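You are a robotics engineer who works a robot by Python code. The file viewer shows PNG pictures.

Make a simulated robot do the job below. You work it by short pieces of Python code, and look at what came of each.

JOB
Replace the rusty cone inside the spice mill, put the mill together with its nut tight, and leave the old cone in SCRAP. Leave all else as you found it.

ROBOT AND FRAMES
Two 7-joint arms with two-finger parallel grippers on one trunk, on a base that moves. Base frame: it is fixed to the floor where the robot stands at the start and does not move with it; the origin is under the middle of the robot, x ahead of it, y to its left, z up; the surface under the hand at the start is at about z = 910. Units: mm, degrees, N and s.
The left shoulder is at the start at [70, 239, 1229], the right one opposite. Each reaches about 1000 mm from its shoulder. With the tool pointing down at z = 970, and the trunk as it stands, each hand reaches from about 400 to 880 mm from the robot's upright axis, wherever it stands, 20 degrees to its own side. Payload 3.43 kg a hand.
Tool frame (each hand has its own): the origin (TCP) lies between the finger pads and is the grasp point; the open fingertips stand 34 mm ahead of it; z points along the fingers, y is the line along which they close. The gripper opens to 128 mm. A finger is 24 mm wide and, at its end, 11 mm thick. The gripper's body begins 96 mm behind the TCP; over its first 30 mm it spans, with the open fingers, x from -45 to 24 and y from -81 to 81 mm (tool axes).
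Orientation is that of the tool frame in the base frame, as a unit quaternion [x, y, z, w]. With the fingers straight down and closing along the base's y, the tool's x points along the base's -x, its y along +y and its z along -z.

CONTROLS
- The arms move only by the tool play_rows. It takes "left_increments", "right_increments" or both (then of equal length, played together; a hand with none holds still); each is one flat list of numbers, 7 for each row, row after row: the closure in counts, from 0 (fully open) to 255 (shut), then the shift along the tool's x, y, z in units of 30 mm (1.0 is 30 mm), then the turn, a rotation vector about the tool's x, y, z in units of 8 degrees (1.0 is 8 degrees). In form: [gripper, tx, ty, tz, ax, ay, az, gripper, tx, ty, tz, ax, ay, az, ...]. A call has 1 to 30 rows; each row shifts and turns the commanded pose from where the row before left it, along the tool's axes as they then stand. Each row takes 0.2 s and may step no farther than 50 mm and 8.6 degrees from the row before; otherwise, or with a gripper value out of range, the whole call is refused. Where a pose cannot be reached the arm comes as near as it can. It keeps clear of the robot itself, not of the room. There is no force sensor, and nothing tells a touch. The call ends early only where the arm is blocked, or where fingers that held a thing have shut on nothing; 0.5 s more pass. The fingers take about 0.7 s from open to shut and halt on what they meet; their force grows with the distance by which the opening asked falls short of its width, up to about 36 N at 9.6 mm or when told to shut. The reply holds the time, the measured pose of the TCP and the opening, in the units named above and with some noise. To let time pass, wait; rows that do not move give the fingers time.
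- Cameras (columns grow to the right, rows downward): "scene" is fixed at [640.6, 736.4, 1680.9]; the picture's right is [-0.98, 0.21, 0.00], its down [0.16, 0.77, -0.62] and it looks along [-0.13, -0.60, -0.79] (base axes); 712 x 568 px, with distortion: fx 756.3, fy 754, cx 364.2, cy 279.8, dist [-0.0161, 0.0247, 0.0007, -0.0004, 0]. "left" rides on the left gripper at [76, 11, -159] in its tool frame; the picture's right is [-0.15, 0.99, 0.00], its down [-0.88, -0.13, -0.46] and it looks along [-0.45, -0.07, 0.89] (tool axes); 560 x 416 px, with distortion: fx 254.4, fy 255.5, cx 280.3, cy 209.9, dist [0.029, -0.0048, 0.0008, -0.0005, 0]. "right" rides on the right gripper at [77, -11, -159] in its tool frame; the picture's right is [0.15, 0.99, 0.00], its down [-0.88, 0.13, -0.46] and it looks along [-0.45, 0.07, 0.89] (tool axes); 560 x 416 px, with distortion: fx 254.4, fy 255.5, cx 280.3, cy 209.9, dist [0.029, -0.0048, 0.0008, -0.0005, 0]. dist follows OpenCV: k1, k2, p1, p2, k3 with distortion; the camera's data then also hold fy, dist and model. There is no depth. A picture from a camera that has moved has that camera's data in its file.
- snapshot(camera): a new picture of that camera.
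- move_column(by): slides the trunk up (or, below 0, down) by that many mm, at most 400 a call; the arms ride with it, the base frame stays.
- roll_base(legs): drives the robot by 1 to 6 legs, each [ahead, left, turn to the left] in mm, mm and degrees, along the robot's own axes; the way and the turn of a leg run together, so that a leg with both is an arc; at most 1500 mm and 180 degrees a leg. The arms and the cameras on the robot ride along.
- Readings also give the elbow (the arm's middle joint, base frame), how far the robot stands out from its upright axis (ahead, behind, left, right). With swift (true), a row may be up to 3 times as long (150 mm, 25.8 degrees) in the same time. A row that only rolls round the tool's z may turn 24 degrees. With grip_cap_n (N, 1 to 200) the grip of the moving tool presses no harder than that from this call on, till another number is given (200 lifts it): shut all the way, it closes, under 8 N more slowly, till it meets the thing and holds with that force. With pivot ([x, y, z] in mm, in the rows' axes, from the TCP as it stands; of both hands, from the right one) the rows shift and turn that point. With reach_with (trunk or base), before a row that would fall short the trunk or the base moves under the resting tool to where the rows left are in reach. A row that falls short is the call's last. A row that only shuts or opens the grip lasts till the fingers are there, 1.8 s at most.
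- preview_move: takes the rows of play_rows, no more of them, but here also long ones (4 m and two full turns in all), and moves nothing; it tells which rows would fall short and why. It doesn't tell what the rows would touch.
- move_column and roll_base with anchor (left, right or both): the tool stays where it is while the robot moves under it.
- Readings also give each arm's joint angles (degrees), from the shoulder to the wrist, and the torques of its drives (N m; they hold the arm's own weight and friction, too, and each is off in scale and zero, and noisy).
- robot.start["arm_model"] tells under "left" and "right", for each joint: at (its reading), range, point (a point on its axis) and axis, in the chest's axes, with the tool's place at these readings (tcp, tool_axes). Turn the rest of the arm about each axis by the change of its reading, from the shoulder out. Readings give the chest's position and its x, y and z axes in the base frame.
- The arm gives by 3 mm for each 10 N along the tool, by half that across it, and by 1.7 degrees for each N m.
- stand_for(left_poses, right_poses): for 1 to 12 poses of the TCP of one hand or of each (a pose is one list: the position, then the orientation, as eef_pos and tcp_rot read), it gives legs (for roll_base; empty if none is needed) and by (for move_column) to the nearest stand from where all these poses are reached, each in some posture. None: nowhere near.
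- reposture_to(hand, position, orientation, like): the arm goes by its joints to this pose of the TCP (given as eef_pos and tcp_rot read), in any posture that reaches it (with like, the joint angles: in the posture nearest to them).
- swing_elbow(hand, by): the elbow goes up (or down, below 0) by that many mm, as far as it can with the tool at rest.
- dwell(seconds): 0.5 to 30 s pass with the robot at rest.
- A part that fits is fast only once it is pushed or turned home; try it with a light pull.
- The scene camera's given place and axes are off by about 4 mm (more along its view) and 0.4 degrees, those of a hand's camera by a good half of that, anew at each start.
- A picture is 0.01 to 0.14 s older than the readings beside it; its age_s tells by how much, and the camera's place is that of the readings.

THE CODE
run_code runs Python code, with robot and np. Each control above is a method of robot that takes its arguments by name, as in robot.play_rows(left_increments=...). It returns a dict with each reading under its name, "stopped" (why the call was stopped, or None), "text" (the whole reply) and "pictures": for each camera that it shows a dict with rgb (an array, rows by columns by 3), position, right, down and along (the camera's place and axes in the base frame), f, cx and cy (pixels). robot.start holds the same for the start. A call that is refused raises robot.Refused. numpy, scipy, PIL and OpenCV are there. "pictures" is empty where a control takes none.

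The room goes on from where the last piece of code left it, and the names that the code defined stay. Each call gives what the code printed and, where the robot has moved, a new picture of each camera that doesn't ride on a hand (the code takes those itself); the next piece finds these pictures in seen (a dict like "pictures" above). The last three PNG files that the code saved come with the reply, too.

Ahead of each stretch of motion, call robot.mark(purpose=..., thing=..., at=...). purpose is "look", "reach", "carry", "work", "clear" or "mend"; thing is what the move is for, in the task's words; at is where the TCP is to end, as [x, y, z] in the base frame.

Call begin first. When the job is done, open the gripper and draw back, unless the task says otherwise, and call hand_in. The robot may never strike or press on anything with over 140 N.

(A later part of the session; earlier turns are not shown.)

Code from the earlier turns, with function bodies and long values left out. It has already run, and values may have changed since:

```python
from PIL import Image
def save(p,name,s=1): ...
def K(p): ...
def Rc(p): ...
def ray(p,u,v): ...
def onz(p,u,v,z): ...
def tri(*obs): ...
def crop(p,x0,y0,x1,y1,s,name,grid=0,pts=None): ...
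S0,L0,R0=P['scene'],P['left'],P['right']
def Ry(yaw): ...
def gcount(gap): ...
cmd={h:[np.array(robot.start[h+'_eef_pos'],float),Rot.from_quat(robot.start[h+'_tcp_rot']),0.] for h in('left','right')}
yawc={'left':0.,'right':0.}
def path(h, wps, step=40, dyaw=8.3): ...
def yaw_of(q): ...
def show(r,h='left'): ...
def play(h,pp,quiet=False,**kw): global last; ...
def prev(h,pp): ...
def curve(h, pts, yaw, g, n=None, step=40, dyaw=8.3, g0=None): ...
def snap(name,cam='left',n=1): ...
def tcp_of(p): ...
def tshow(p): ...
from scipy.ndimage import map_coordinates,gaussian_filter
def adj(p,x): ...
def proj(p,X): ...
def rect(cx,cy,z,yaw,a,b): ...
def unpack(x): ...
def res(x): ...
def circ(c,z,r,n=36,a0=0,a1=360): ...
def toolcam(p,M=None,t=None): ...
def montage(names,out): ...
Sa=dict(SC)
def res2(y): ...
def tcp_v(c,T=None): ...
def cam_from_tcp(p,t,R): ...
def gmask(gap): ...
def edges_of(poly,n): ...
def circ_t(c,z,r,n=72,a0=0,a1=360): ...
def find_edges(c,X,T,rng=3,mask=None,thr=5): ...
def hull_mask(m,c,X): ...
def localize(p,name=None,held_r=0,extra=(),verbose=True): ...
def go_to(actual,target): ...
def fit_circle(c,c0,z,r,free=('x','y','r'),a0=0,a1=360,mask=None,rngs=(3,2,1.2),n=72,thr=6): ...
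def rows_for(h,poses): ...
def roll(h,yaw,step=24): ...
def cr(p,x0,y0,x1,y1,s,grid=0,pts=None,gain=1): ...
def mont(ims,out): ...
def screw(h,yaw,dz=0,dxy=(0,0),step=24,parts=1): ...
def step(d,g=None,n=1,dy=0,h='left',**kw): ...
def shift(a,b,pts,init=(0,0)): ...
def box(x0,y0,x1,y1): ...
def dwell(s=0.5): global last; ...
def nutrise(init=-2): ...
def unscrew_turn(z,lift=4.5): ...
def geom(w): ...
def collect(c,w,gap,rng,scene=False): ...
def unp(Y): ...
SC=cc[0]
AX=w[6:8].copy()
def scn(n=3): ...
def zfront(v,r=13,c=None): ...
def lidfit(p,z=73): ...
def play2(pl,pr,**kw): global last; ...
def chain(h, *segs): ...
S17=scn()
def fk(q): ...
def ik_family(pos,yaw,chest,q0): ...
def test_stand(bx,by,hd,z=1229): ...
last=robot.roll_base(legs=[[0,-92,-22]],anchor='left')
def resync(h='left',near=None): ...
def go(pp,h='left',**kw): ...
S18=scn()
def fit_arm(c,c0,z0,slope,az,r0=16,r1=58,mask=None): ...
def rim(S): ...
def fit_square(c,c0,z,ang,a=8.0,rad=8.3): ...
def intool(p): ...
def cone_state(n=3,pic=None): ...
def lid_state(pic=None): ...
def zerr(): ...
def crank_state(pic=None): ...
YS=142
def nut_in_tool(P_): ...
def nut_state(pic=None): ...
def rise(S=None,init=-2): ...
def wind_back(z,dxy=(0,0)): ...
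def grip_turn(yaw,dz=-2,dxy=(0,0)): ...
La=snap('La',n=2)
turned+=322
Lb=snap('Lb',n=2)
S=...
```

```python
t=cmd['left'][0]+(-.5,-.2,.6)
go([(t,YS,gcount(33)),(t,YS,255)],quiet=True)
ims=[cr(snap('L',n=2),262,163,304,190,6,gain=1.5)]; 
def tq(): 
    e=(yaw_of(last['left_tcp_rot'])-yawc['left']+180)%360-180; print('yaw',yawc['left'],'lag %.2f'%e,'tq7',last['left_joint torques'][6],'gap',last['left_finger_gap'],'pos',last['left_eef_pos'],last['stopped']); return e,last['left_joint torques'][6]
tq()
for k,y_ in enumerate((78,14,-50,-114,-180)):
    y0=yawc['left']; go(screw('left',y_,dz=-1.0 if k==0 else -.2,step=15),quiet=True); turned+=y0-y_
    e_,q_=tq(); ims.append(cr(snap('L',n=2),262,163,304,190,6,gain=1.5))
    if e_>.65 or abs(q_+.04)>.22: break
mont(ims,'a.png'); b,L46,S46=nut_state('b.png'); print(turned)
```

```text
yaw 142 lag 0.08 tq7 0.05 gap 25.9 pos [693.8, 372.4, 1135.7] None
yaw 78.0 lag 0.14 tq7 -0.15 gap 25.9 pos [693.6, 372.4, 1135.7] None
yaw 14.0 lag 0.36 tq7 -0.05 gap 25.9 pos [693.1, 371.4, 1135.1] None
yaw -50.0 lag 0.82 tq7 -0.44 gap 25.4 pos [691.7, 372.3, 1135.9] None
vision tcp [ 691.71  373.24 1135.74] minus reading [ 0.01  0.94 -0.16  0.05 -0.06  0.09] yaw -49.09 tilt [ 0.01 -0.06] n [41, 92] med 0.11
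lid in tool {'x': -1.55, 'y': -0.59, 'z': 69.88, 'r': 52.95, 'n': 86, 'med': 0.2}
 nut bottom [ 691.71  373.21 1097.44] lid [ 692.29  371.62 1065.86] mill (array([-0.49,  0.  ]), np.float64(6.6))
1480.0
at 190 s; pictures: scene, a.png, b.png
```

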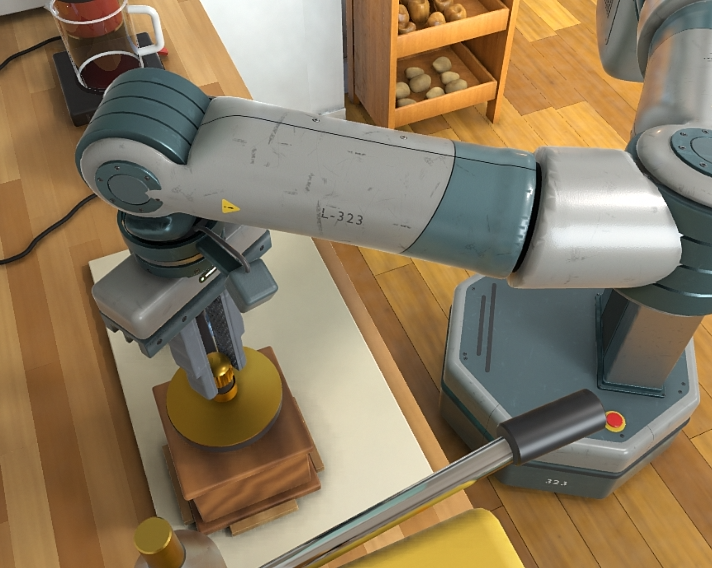

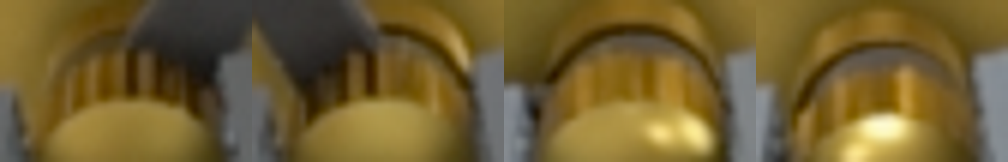

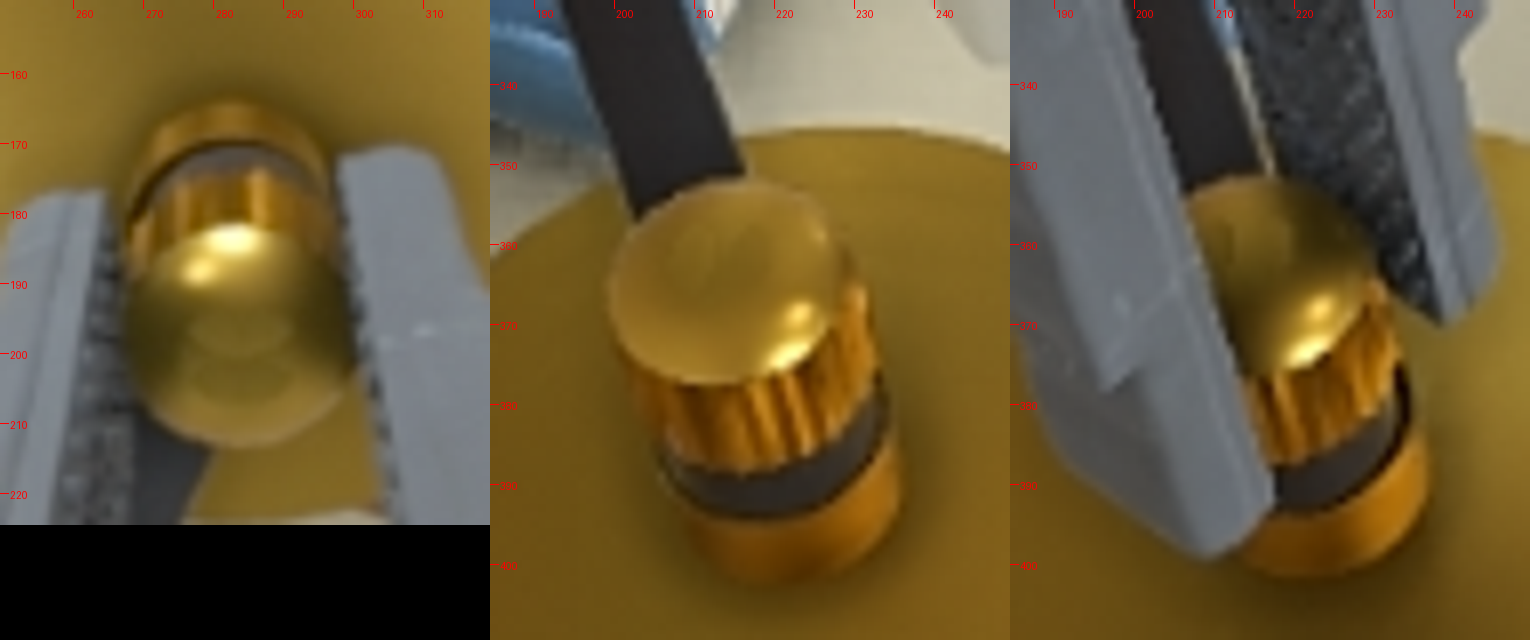

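```python
Ss=[scn(5)]; Ls=[snap('L',n=3)]
for k in range(2):
    y0=yawc['left']; go(roll('left',y0-10,5)+[(cmd['left'][0].copy(),y0-10,255)],quiet=True); turned+=10; tq(); Ss.append(scn(5)); Ls.append(snap('L',n=3))
mont([cr(s,200,355,240,405,11,5) for s in [Sa]+Ss],'a.png')
mont([cr(s,255,160,312,220,9,5,gain=1.2) for s in Ls],'b.png')
for s in Ss: rise(s,-1)
```

```text
yaw -60.0 lag 0.82 tq7 -0.48 gap 26.0 pos [693.0, 372.5, 1136.6] None
yaw -70.0 lag 0.62 tq7 -0.29 gap 26.0 pos [693.4, 372.0, 1136.9] None
 nut shift (array([ 0.25, -0.55]), np.float64(10.9)) lid 691.87 371.79 rise 0.8
 nut shift (array([ 0.  , -0.32]), np.float64(12.8)) lid 691.95 371.81 rise 0.4
 nut shift (array([-0.12, -0.17]), np.float64(14.9)) lid 691.98 371.82 rise 0.2
at 191 s; pictures: scene, a.png, b.png
```

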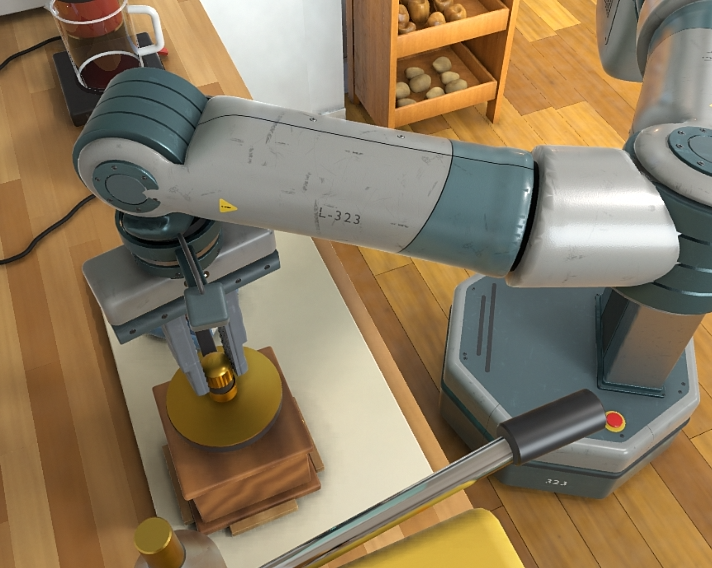

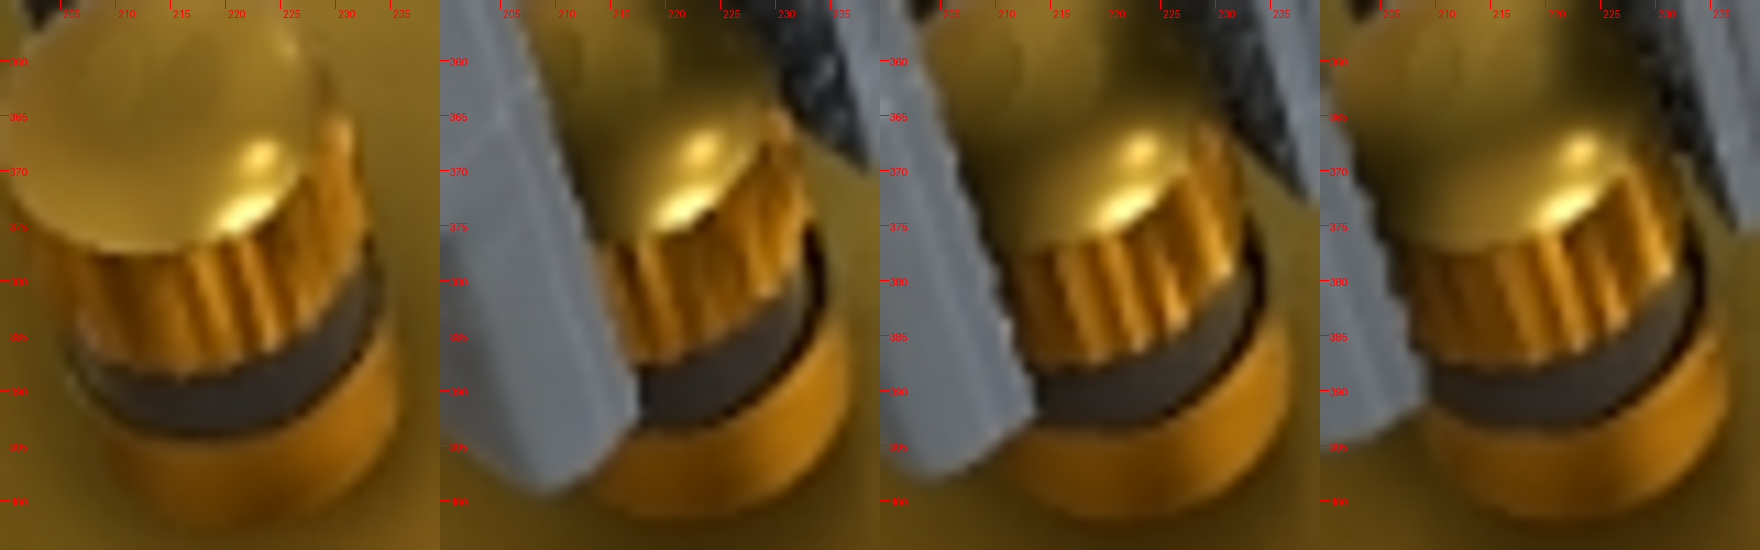

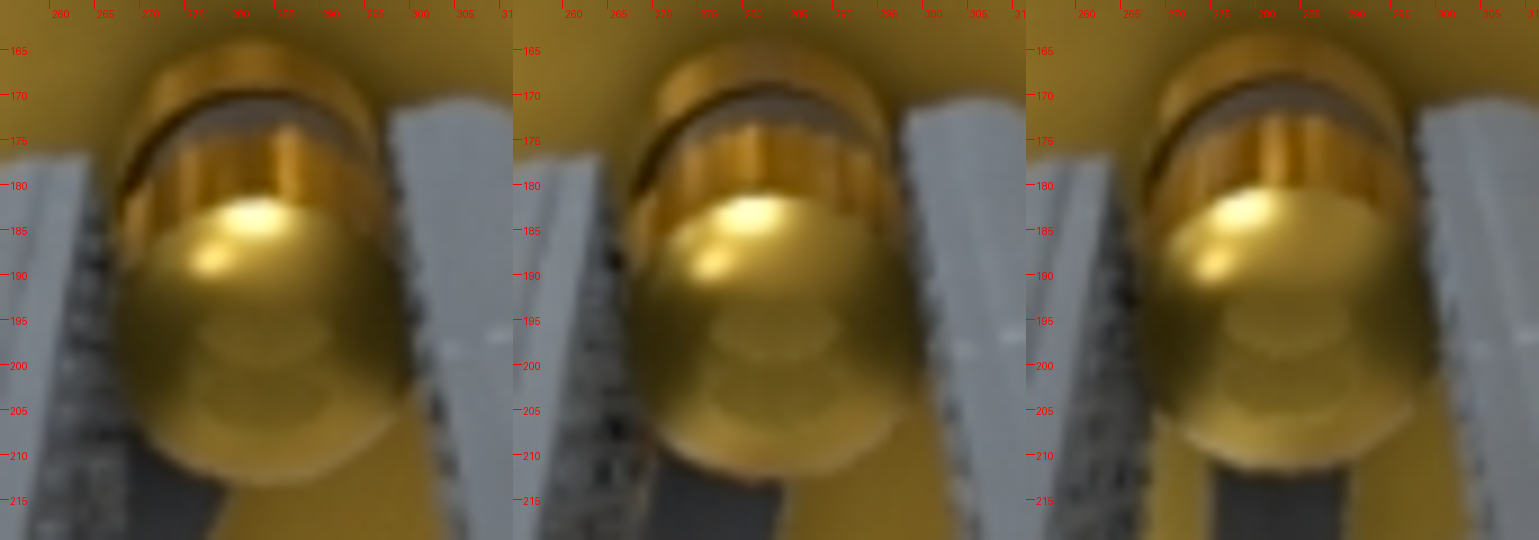

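```python
for k,dy in enumerate((22,8)):
    y0=yawc['left']; go(roll('left',y0-dy,5.5)+[(cmd['left'][0].copy(),y0-dy,255)],quiet=True); turned+=dy; tq(); Ss.append(scn(5)); Ls.append(snap('L',n=3))
mont([cr(s,200,355,240,405,10,5) for s in Ss[1:]],'a.png')
def unwrap(s,a0=50,a1=170):
    d=shift(Sa,s,box(220,365,227,374),(0,0))[0]
    A=np.radians(np.arange(a0,a1,.25)); Z=np.linspace(1113,1101,30)
    X=np.array([[AX[0]+13.2*np.cos(a),AX[1]+13.2*np.sin(a),z] for z in Z for a in A]); u=proj(SC,X)+d
    return np.stack([map_coordinates(s['rgb'][...,k].astype(float),[u[:,1],u[:,0]],order=3) for k in range(3)],-1).reshape(len(Z),len(A),3).clip(0,255).astype(np.uint8)
Image.fromarray(np.vstack([np.vstack([unwrap(s),np.zeros((2,480,3),np.uint8)]) for s in [Sa]+Ss])).resize((1440,96*6),Image.BICUBIC).save('b.png')
for s in Ss[-2:]: rise(s,0)
```

```text
yaw -92.0 lag 0.70 tq7 -0.41 gap 25.6 pos [692.4, 371.5, 1136.3] None
yaw -100.0 lag 0.34 tq7 -0.28 gap 26.1 pos [692.7, 371.3, 1135.5] None
 nut shift (array([ 0.07, -0.09]), np.float64(21.0)) lid 691.5 371.78 rise -0.0
 nut shift (array([-0.39,  0.35]), np.float64(23.9)) lid 691.62 371.81 rise -0.8
at 194 s; pictures: scene, a.png, b.png
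```

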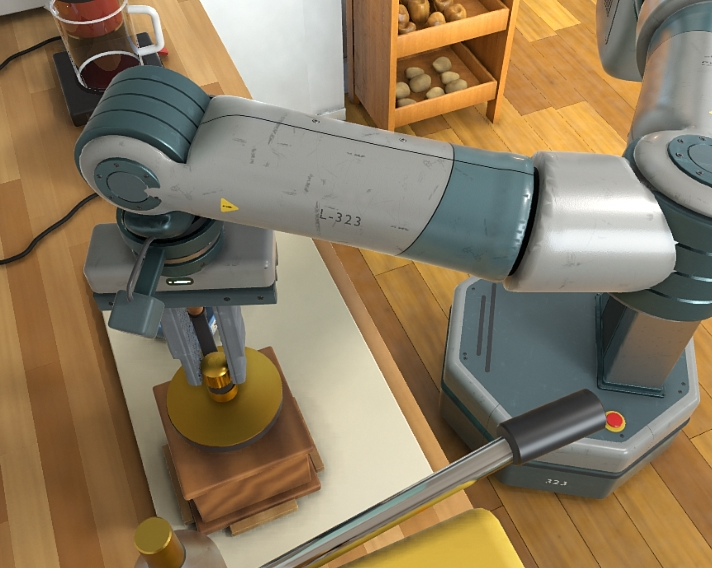

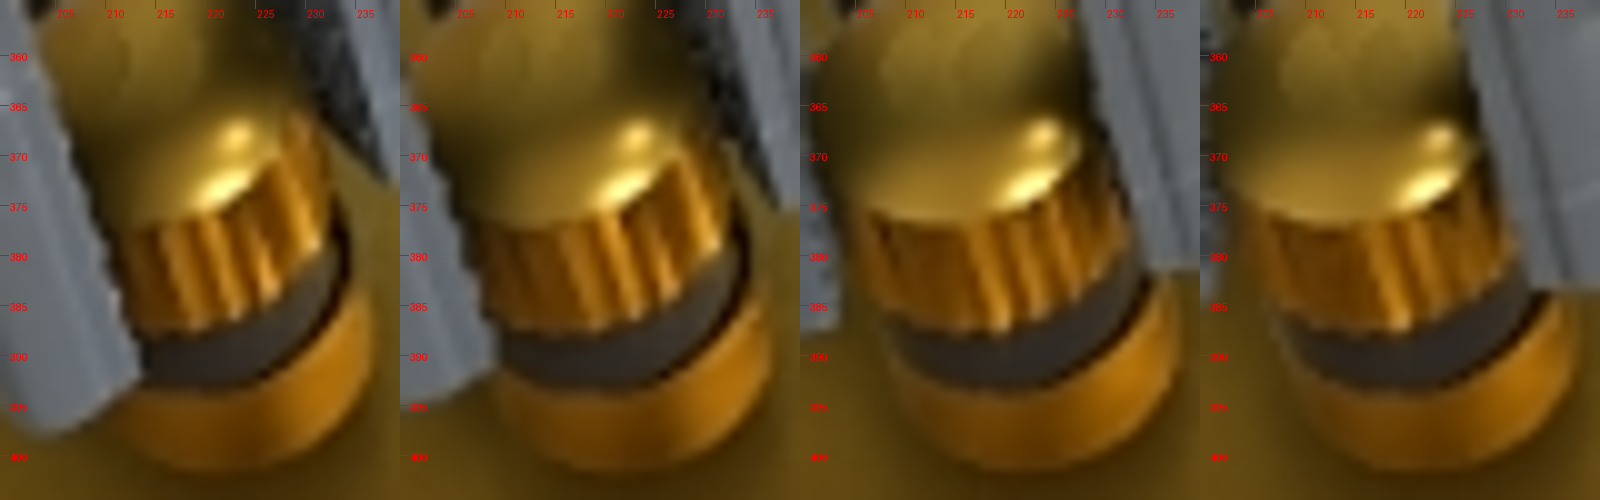

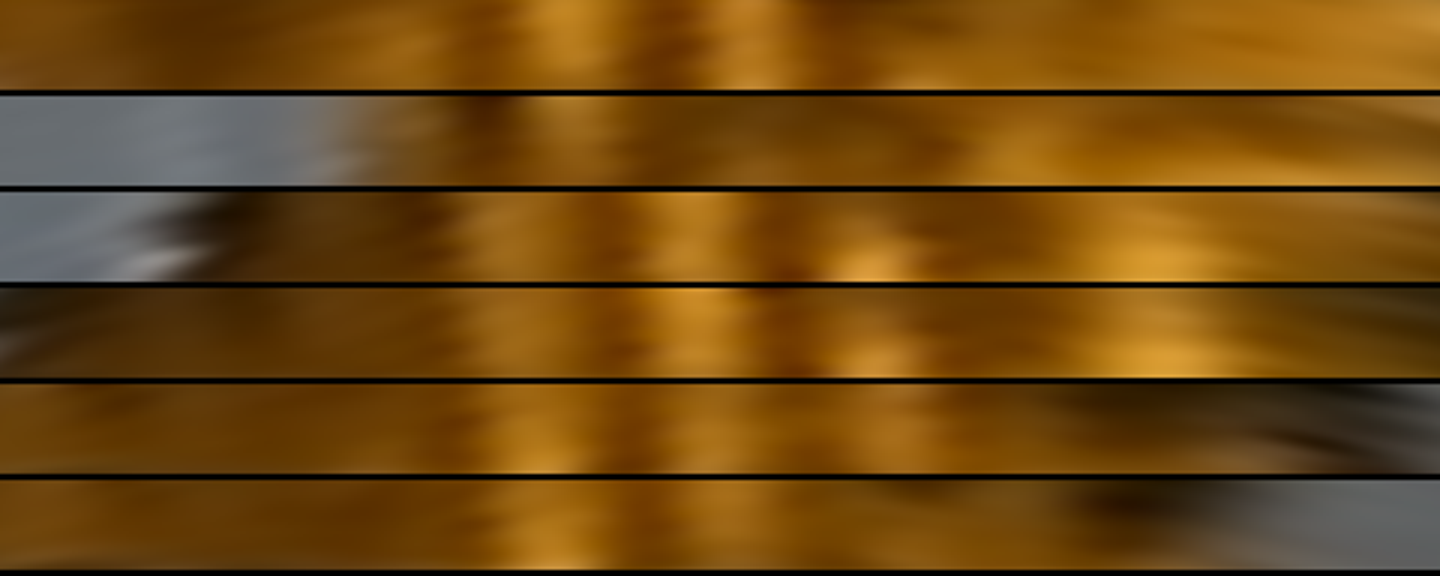

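```python
robot.mark(purpose='clear',thing='nut',at=[610,280,1225])
p=cmd['left'][0].copy(); y_=yawc['left']; g=gcount(50)
pl=chain('left',lambda:[(p,y_,g),(p+(0,0,15),y_,g),(p+(0,0,40),y_,g)],lambda:curve('left',[p+(0,0,90),(610,280,1225)],y_+20,0,step=32))
r=go(pl)
Lf=snap('Lf',n=3); Sf=scn(5); rise(Sf,0)
print('knob shift',shift(Sa,Sf,box(180,284,200,303)))
save(Lf,'a.png',2); mont([cr(Sa,130,250,340,545,4),cr(Sf,130,250,340,545,4)],'b.png')
for nm,bx in (('kettle',(105,80,210,205)),('pot',(55,5,160,70)),('lever',(480,400,590,465)),('cylinder',(130,515,185,565)),('tray',(138,300,170,345)),('mat',(80,250,110,280))): print(nm,shift(Sa,Sf,box(*bx)))
```

```text
t 196.3 stop None pos [610.6, 282.4, 1226.2] err [0.6 2.4 1.2] yaw -80.0 tilt [ 0.09 -0.07] gap 128.2
  j [-10.2, 107.8, 29.2, 98.3, 110.5, -104.8, -41.1] tq [10.03, 22.48, 11.96, -3.32, 0.03, -0.13, 0.02] elb [338.4, 458.7, 1366.5] chest [-12.7, -88.9, 1227.5]
 nut shift (array([ 0.68, -1.04]), np.float64(15.9)) lid 691.71 371.85 rise 1.7
knob shift (array([0.54, 0.01]), np.float64(2.7))
kettle (array([-0.17, -0.02]), np.float64(32.5))
pot (array([0., 0.]), np.float64(1.3))
lever (array([ 0.79, -0.2 ]), np.float64(22.5))
cylinder (array([ 0.06, -0.01]), np.float64(5.5))
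tray (array([-0.07,  0.11]), np.float64(13.5))
mat (array([ 0.03, -0.03]), np.float64(1.6))
at 196 s; pictures: scene, a.png, b.png
```

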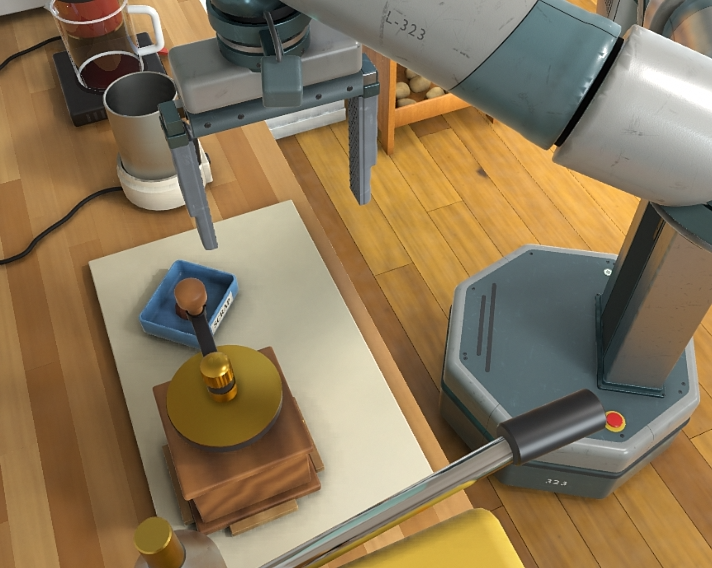

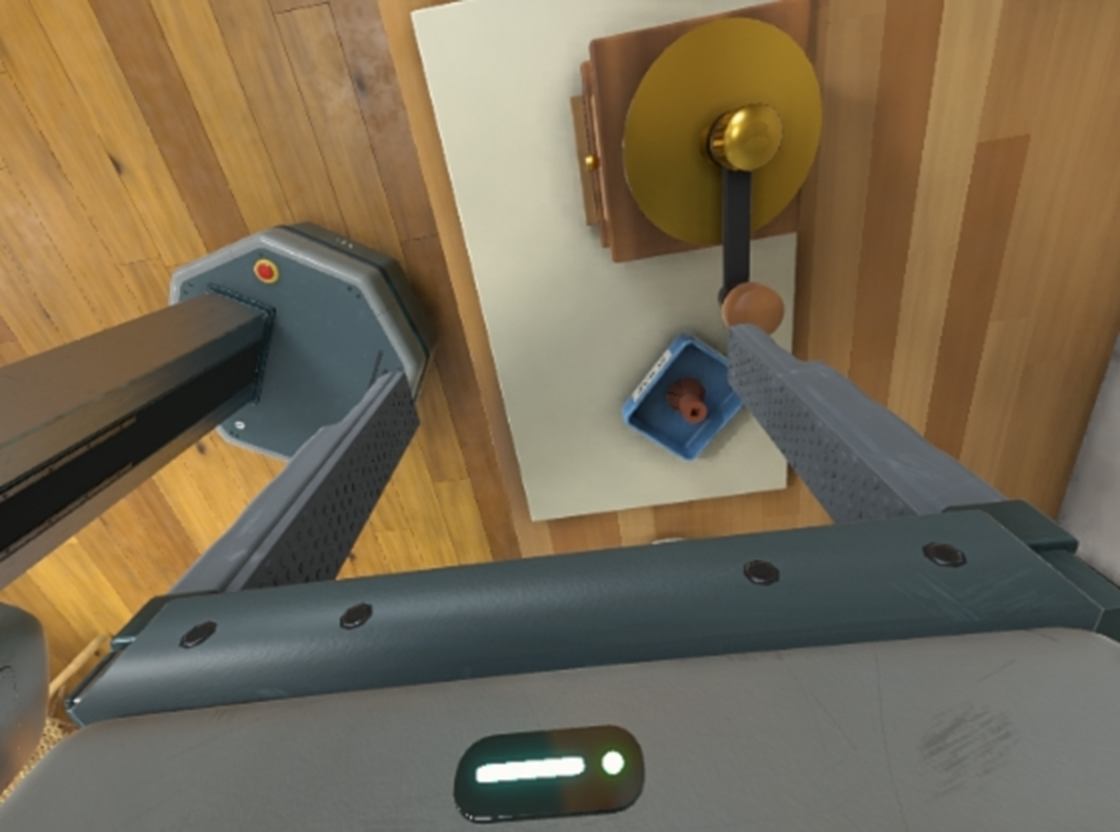

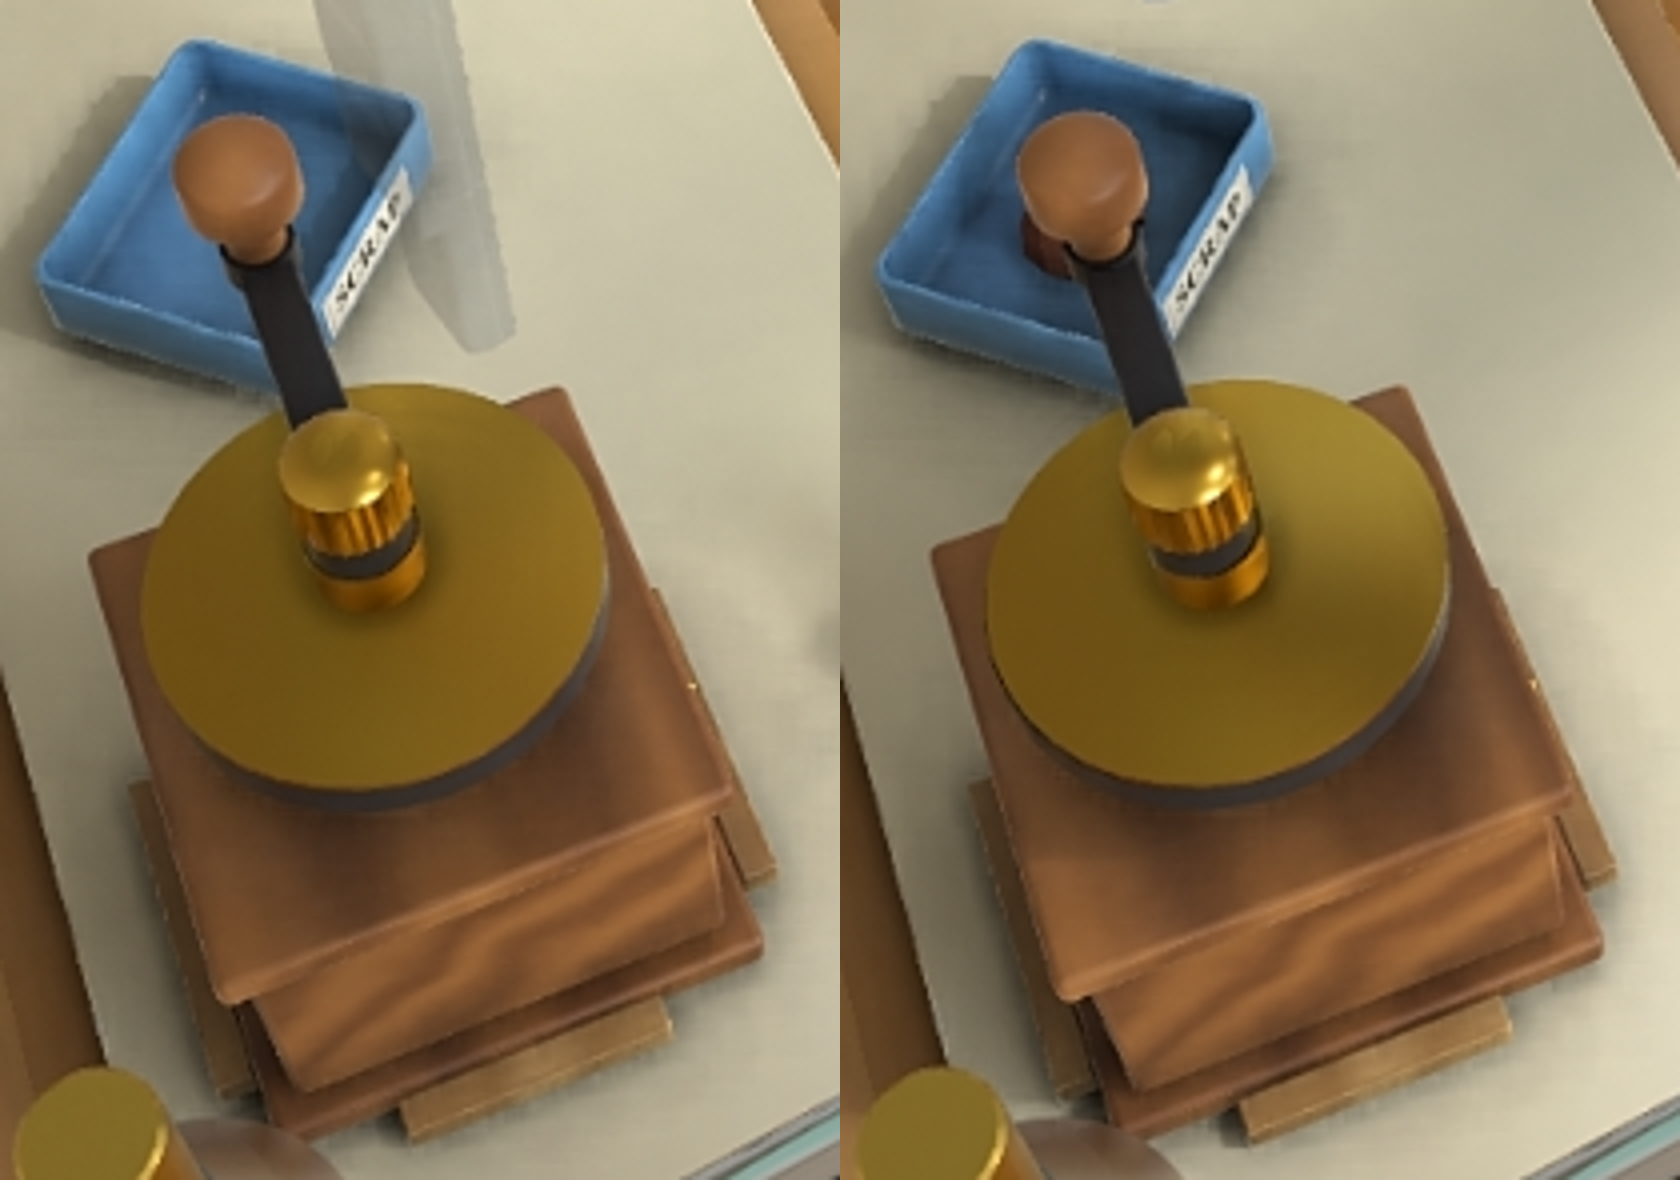

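```python
So=dict(SC); So['rgb']=S0['rgb']
for s in (So,Sf):
    print('nut top',fit_circle(s,AX,1116,13,free=('x','y'),a0=-60,a1=30)[0],'\n nut bottom',fit_circle(s,AX,1098,13,free=('x','y'),a0=40,a1=160)[0],'\n hub bottom',fit_circle(s,AX,1086.7,13,free=('x','y'),a0=40,a1=160,rngs=(2,1.2))[0],'\n lid',fit_circle(s,AX,1066,53.1,free=('x','y'))[0])
print('plate corners',shift(So,Sf,box(145,380,162,398)),shift(So,Sf,box(260,340,278,353)),shift(So,Sf,box(180,488,200,503)))
print('lever',shift(So,Sf,box(380,470,430,520)),shift(S17,Sf,box(380,470,430,520)),shift(S18,Sf,box(495,395,600,465)))
mont([cr(So,190,340,250,410,13,5),cr(Sf,190,340,250,410,13,5)],'a.png')
```

```text
nut top {'x': 693.14, 'y': 371.28, 'z': 1116.0, 'r': 13.0, 'n': 72, 'med': 0.1} 
 nut bottom {'x': 693.01, 'y': 372.04, 'z': 1098.0, 'r': 13.0, 'n': 72, 'med': 0.1} 
 hub bottom {'x': 692.92, 'y': 372.15, 'z': 1086.7, 'r': 13.0, 'n': 72, 'med': 0.1} 
 lid {'x': 692.93, 'y': 372.13, 'z': 1066.0, 'r': 53.1, 'n': 67, 'med': 0.12}
nut top {'x': 692.83, 'y': 371.01, 'z': 1116.0, 'r': 13.0, 'n': 71, 'med': 0.09} 
 nut bottom {'x': 692.57, 'y': 371.49, 'z': 1098.0, 'r': 13.0, 'n': 72, 'med': 0.16} 
 hub bottom {'x': 692.07, 'y': 371.52, 'z': 1086.7, 'r': 13.0, 'n': 72, 'med': 0.09} 
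 lid {'x': 691.85, 'y': 371.61, 'z': 1066.0, 'r': 53.1, 'n': 68, 'med': 0.25}
plate corners (array([ 0.47, -0.9 ]), np.float64(5.5)) (array([ 0.51, -0.16]), np.float64(3.2)) (array([ 0.17, -1.16]), np.float64(5.2))
lever (array([ 0.51, -0.34]), np.float64(13.5)) (array([0.24, 0.15]), np.float64(6.3)) (array([-0.01,  0.07]), np.float64(5.0))
at 196 s; pictures: a.png
```

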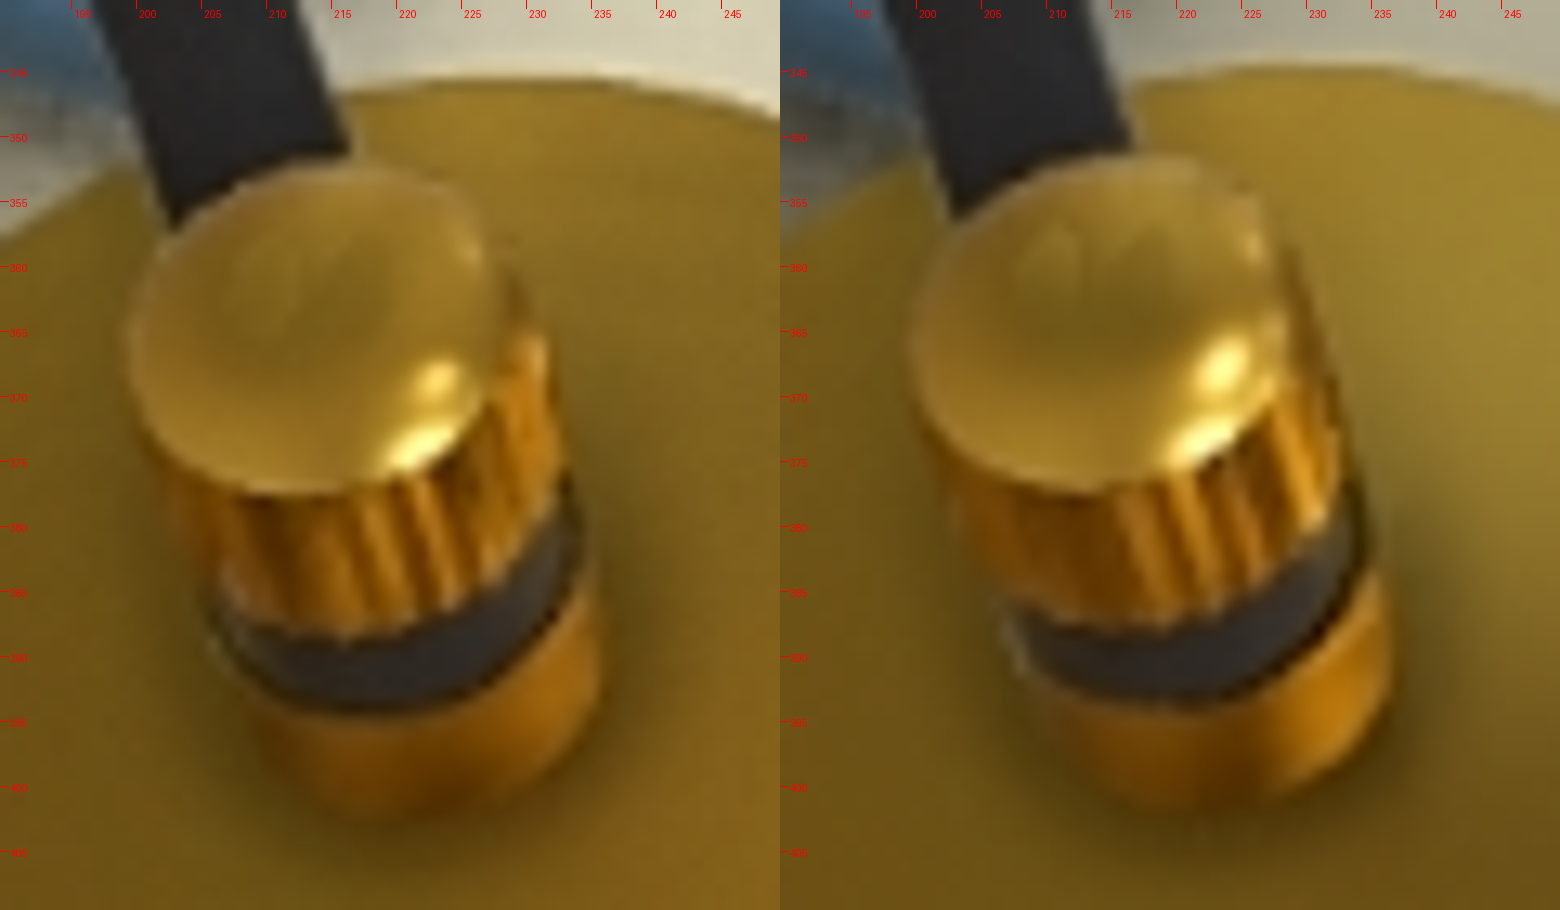

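Request:
hand_in()

```text
Handed in.
```

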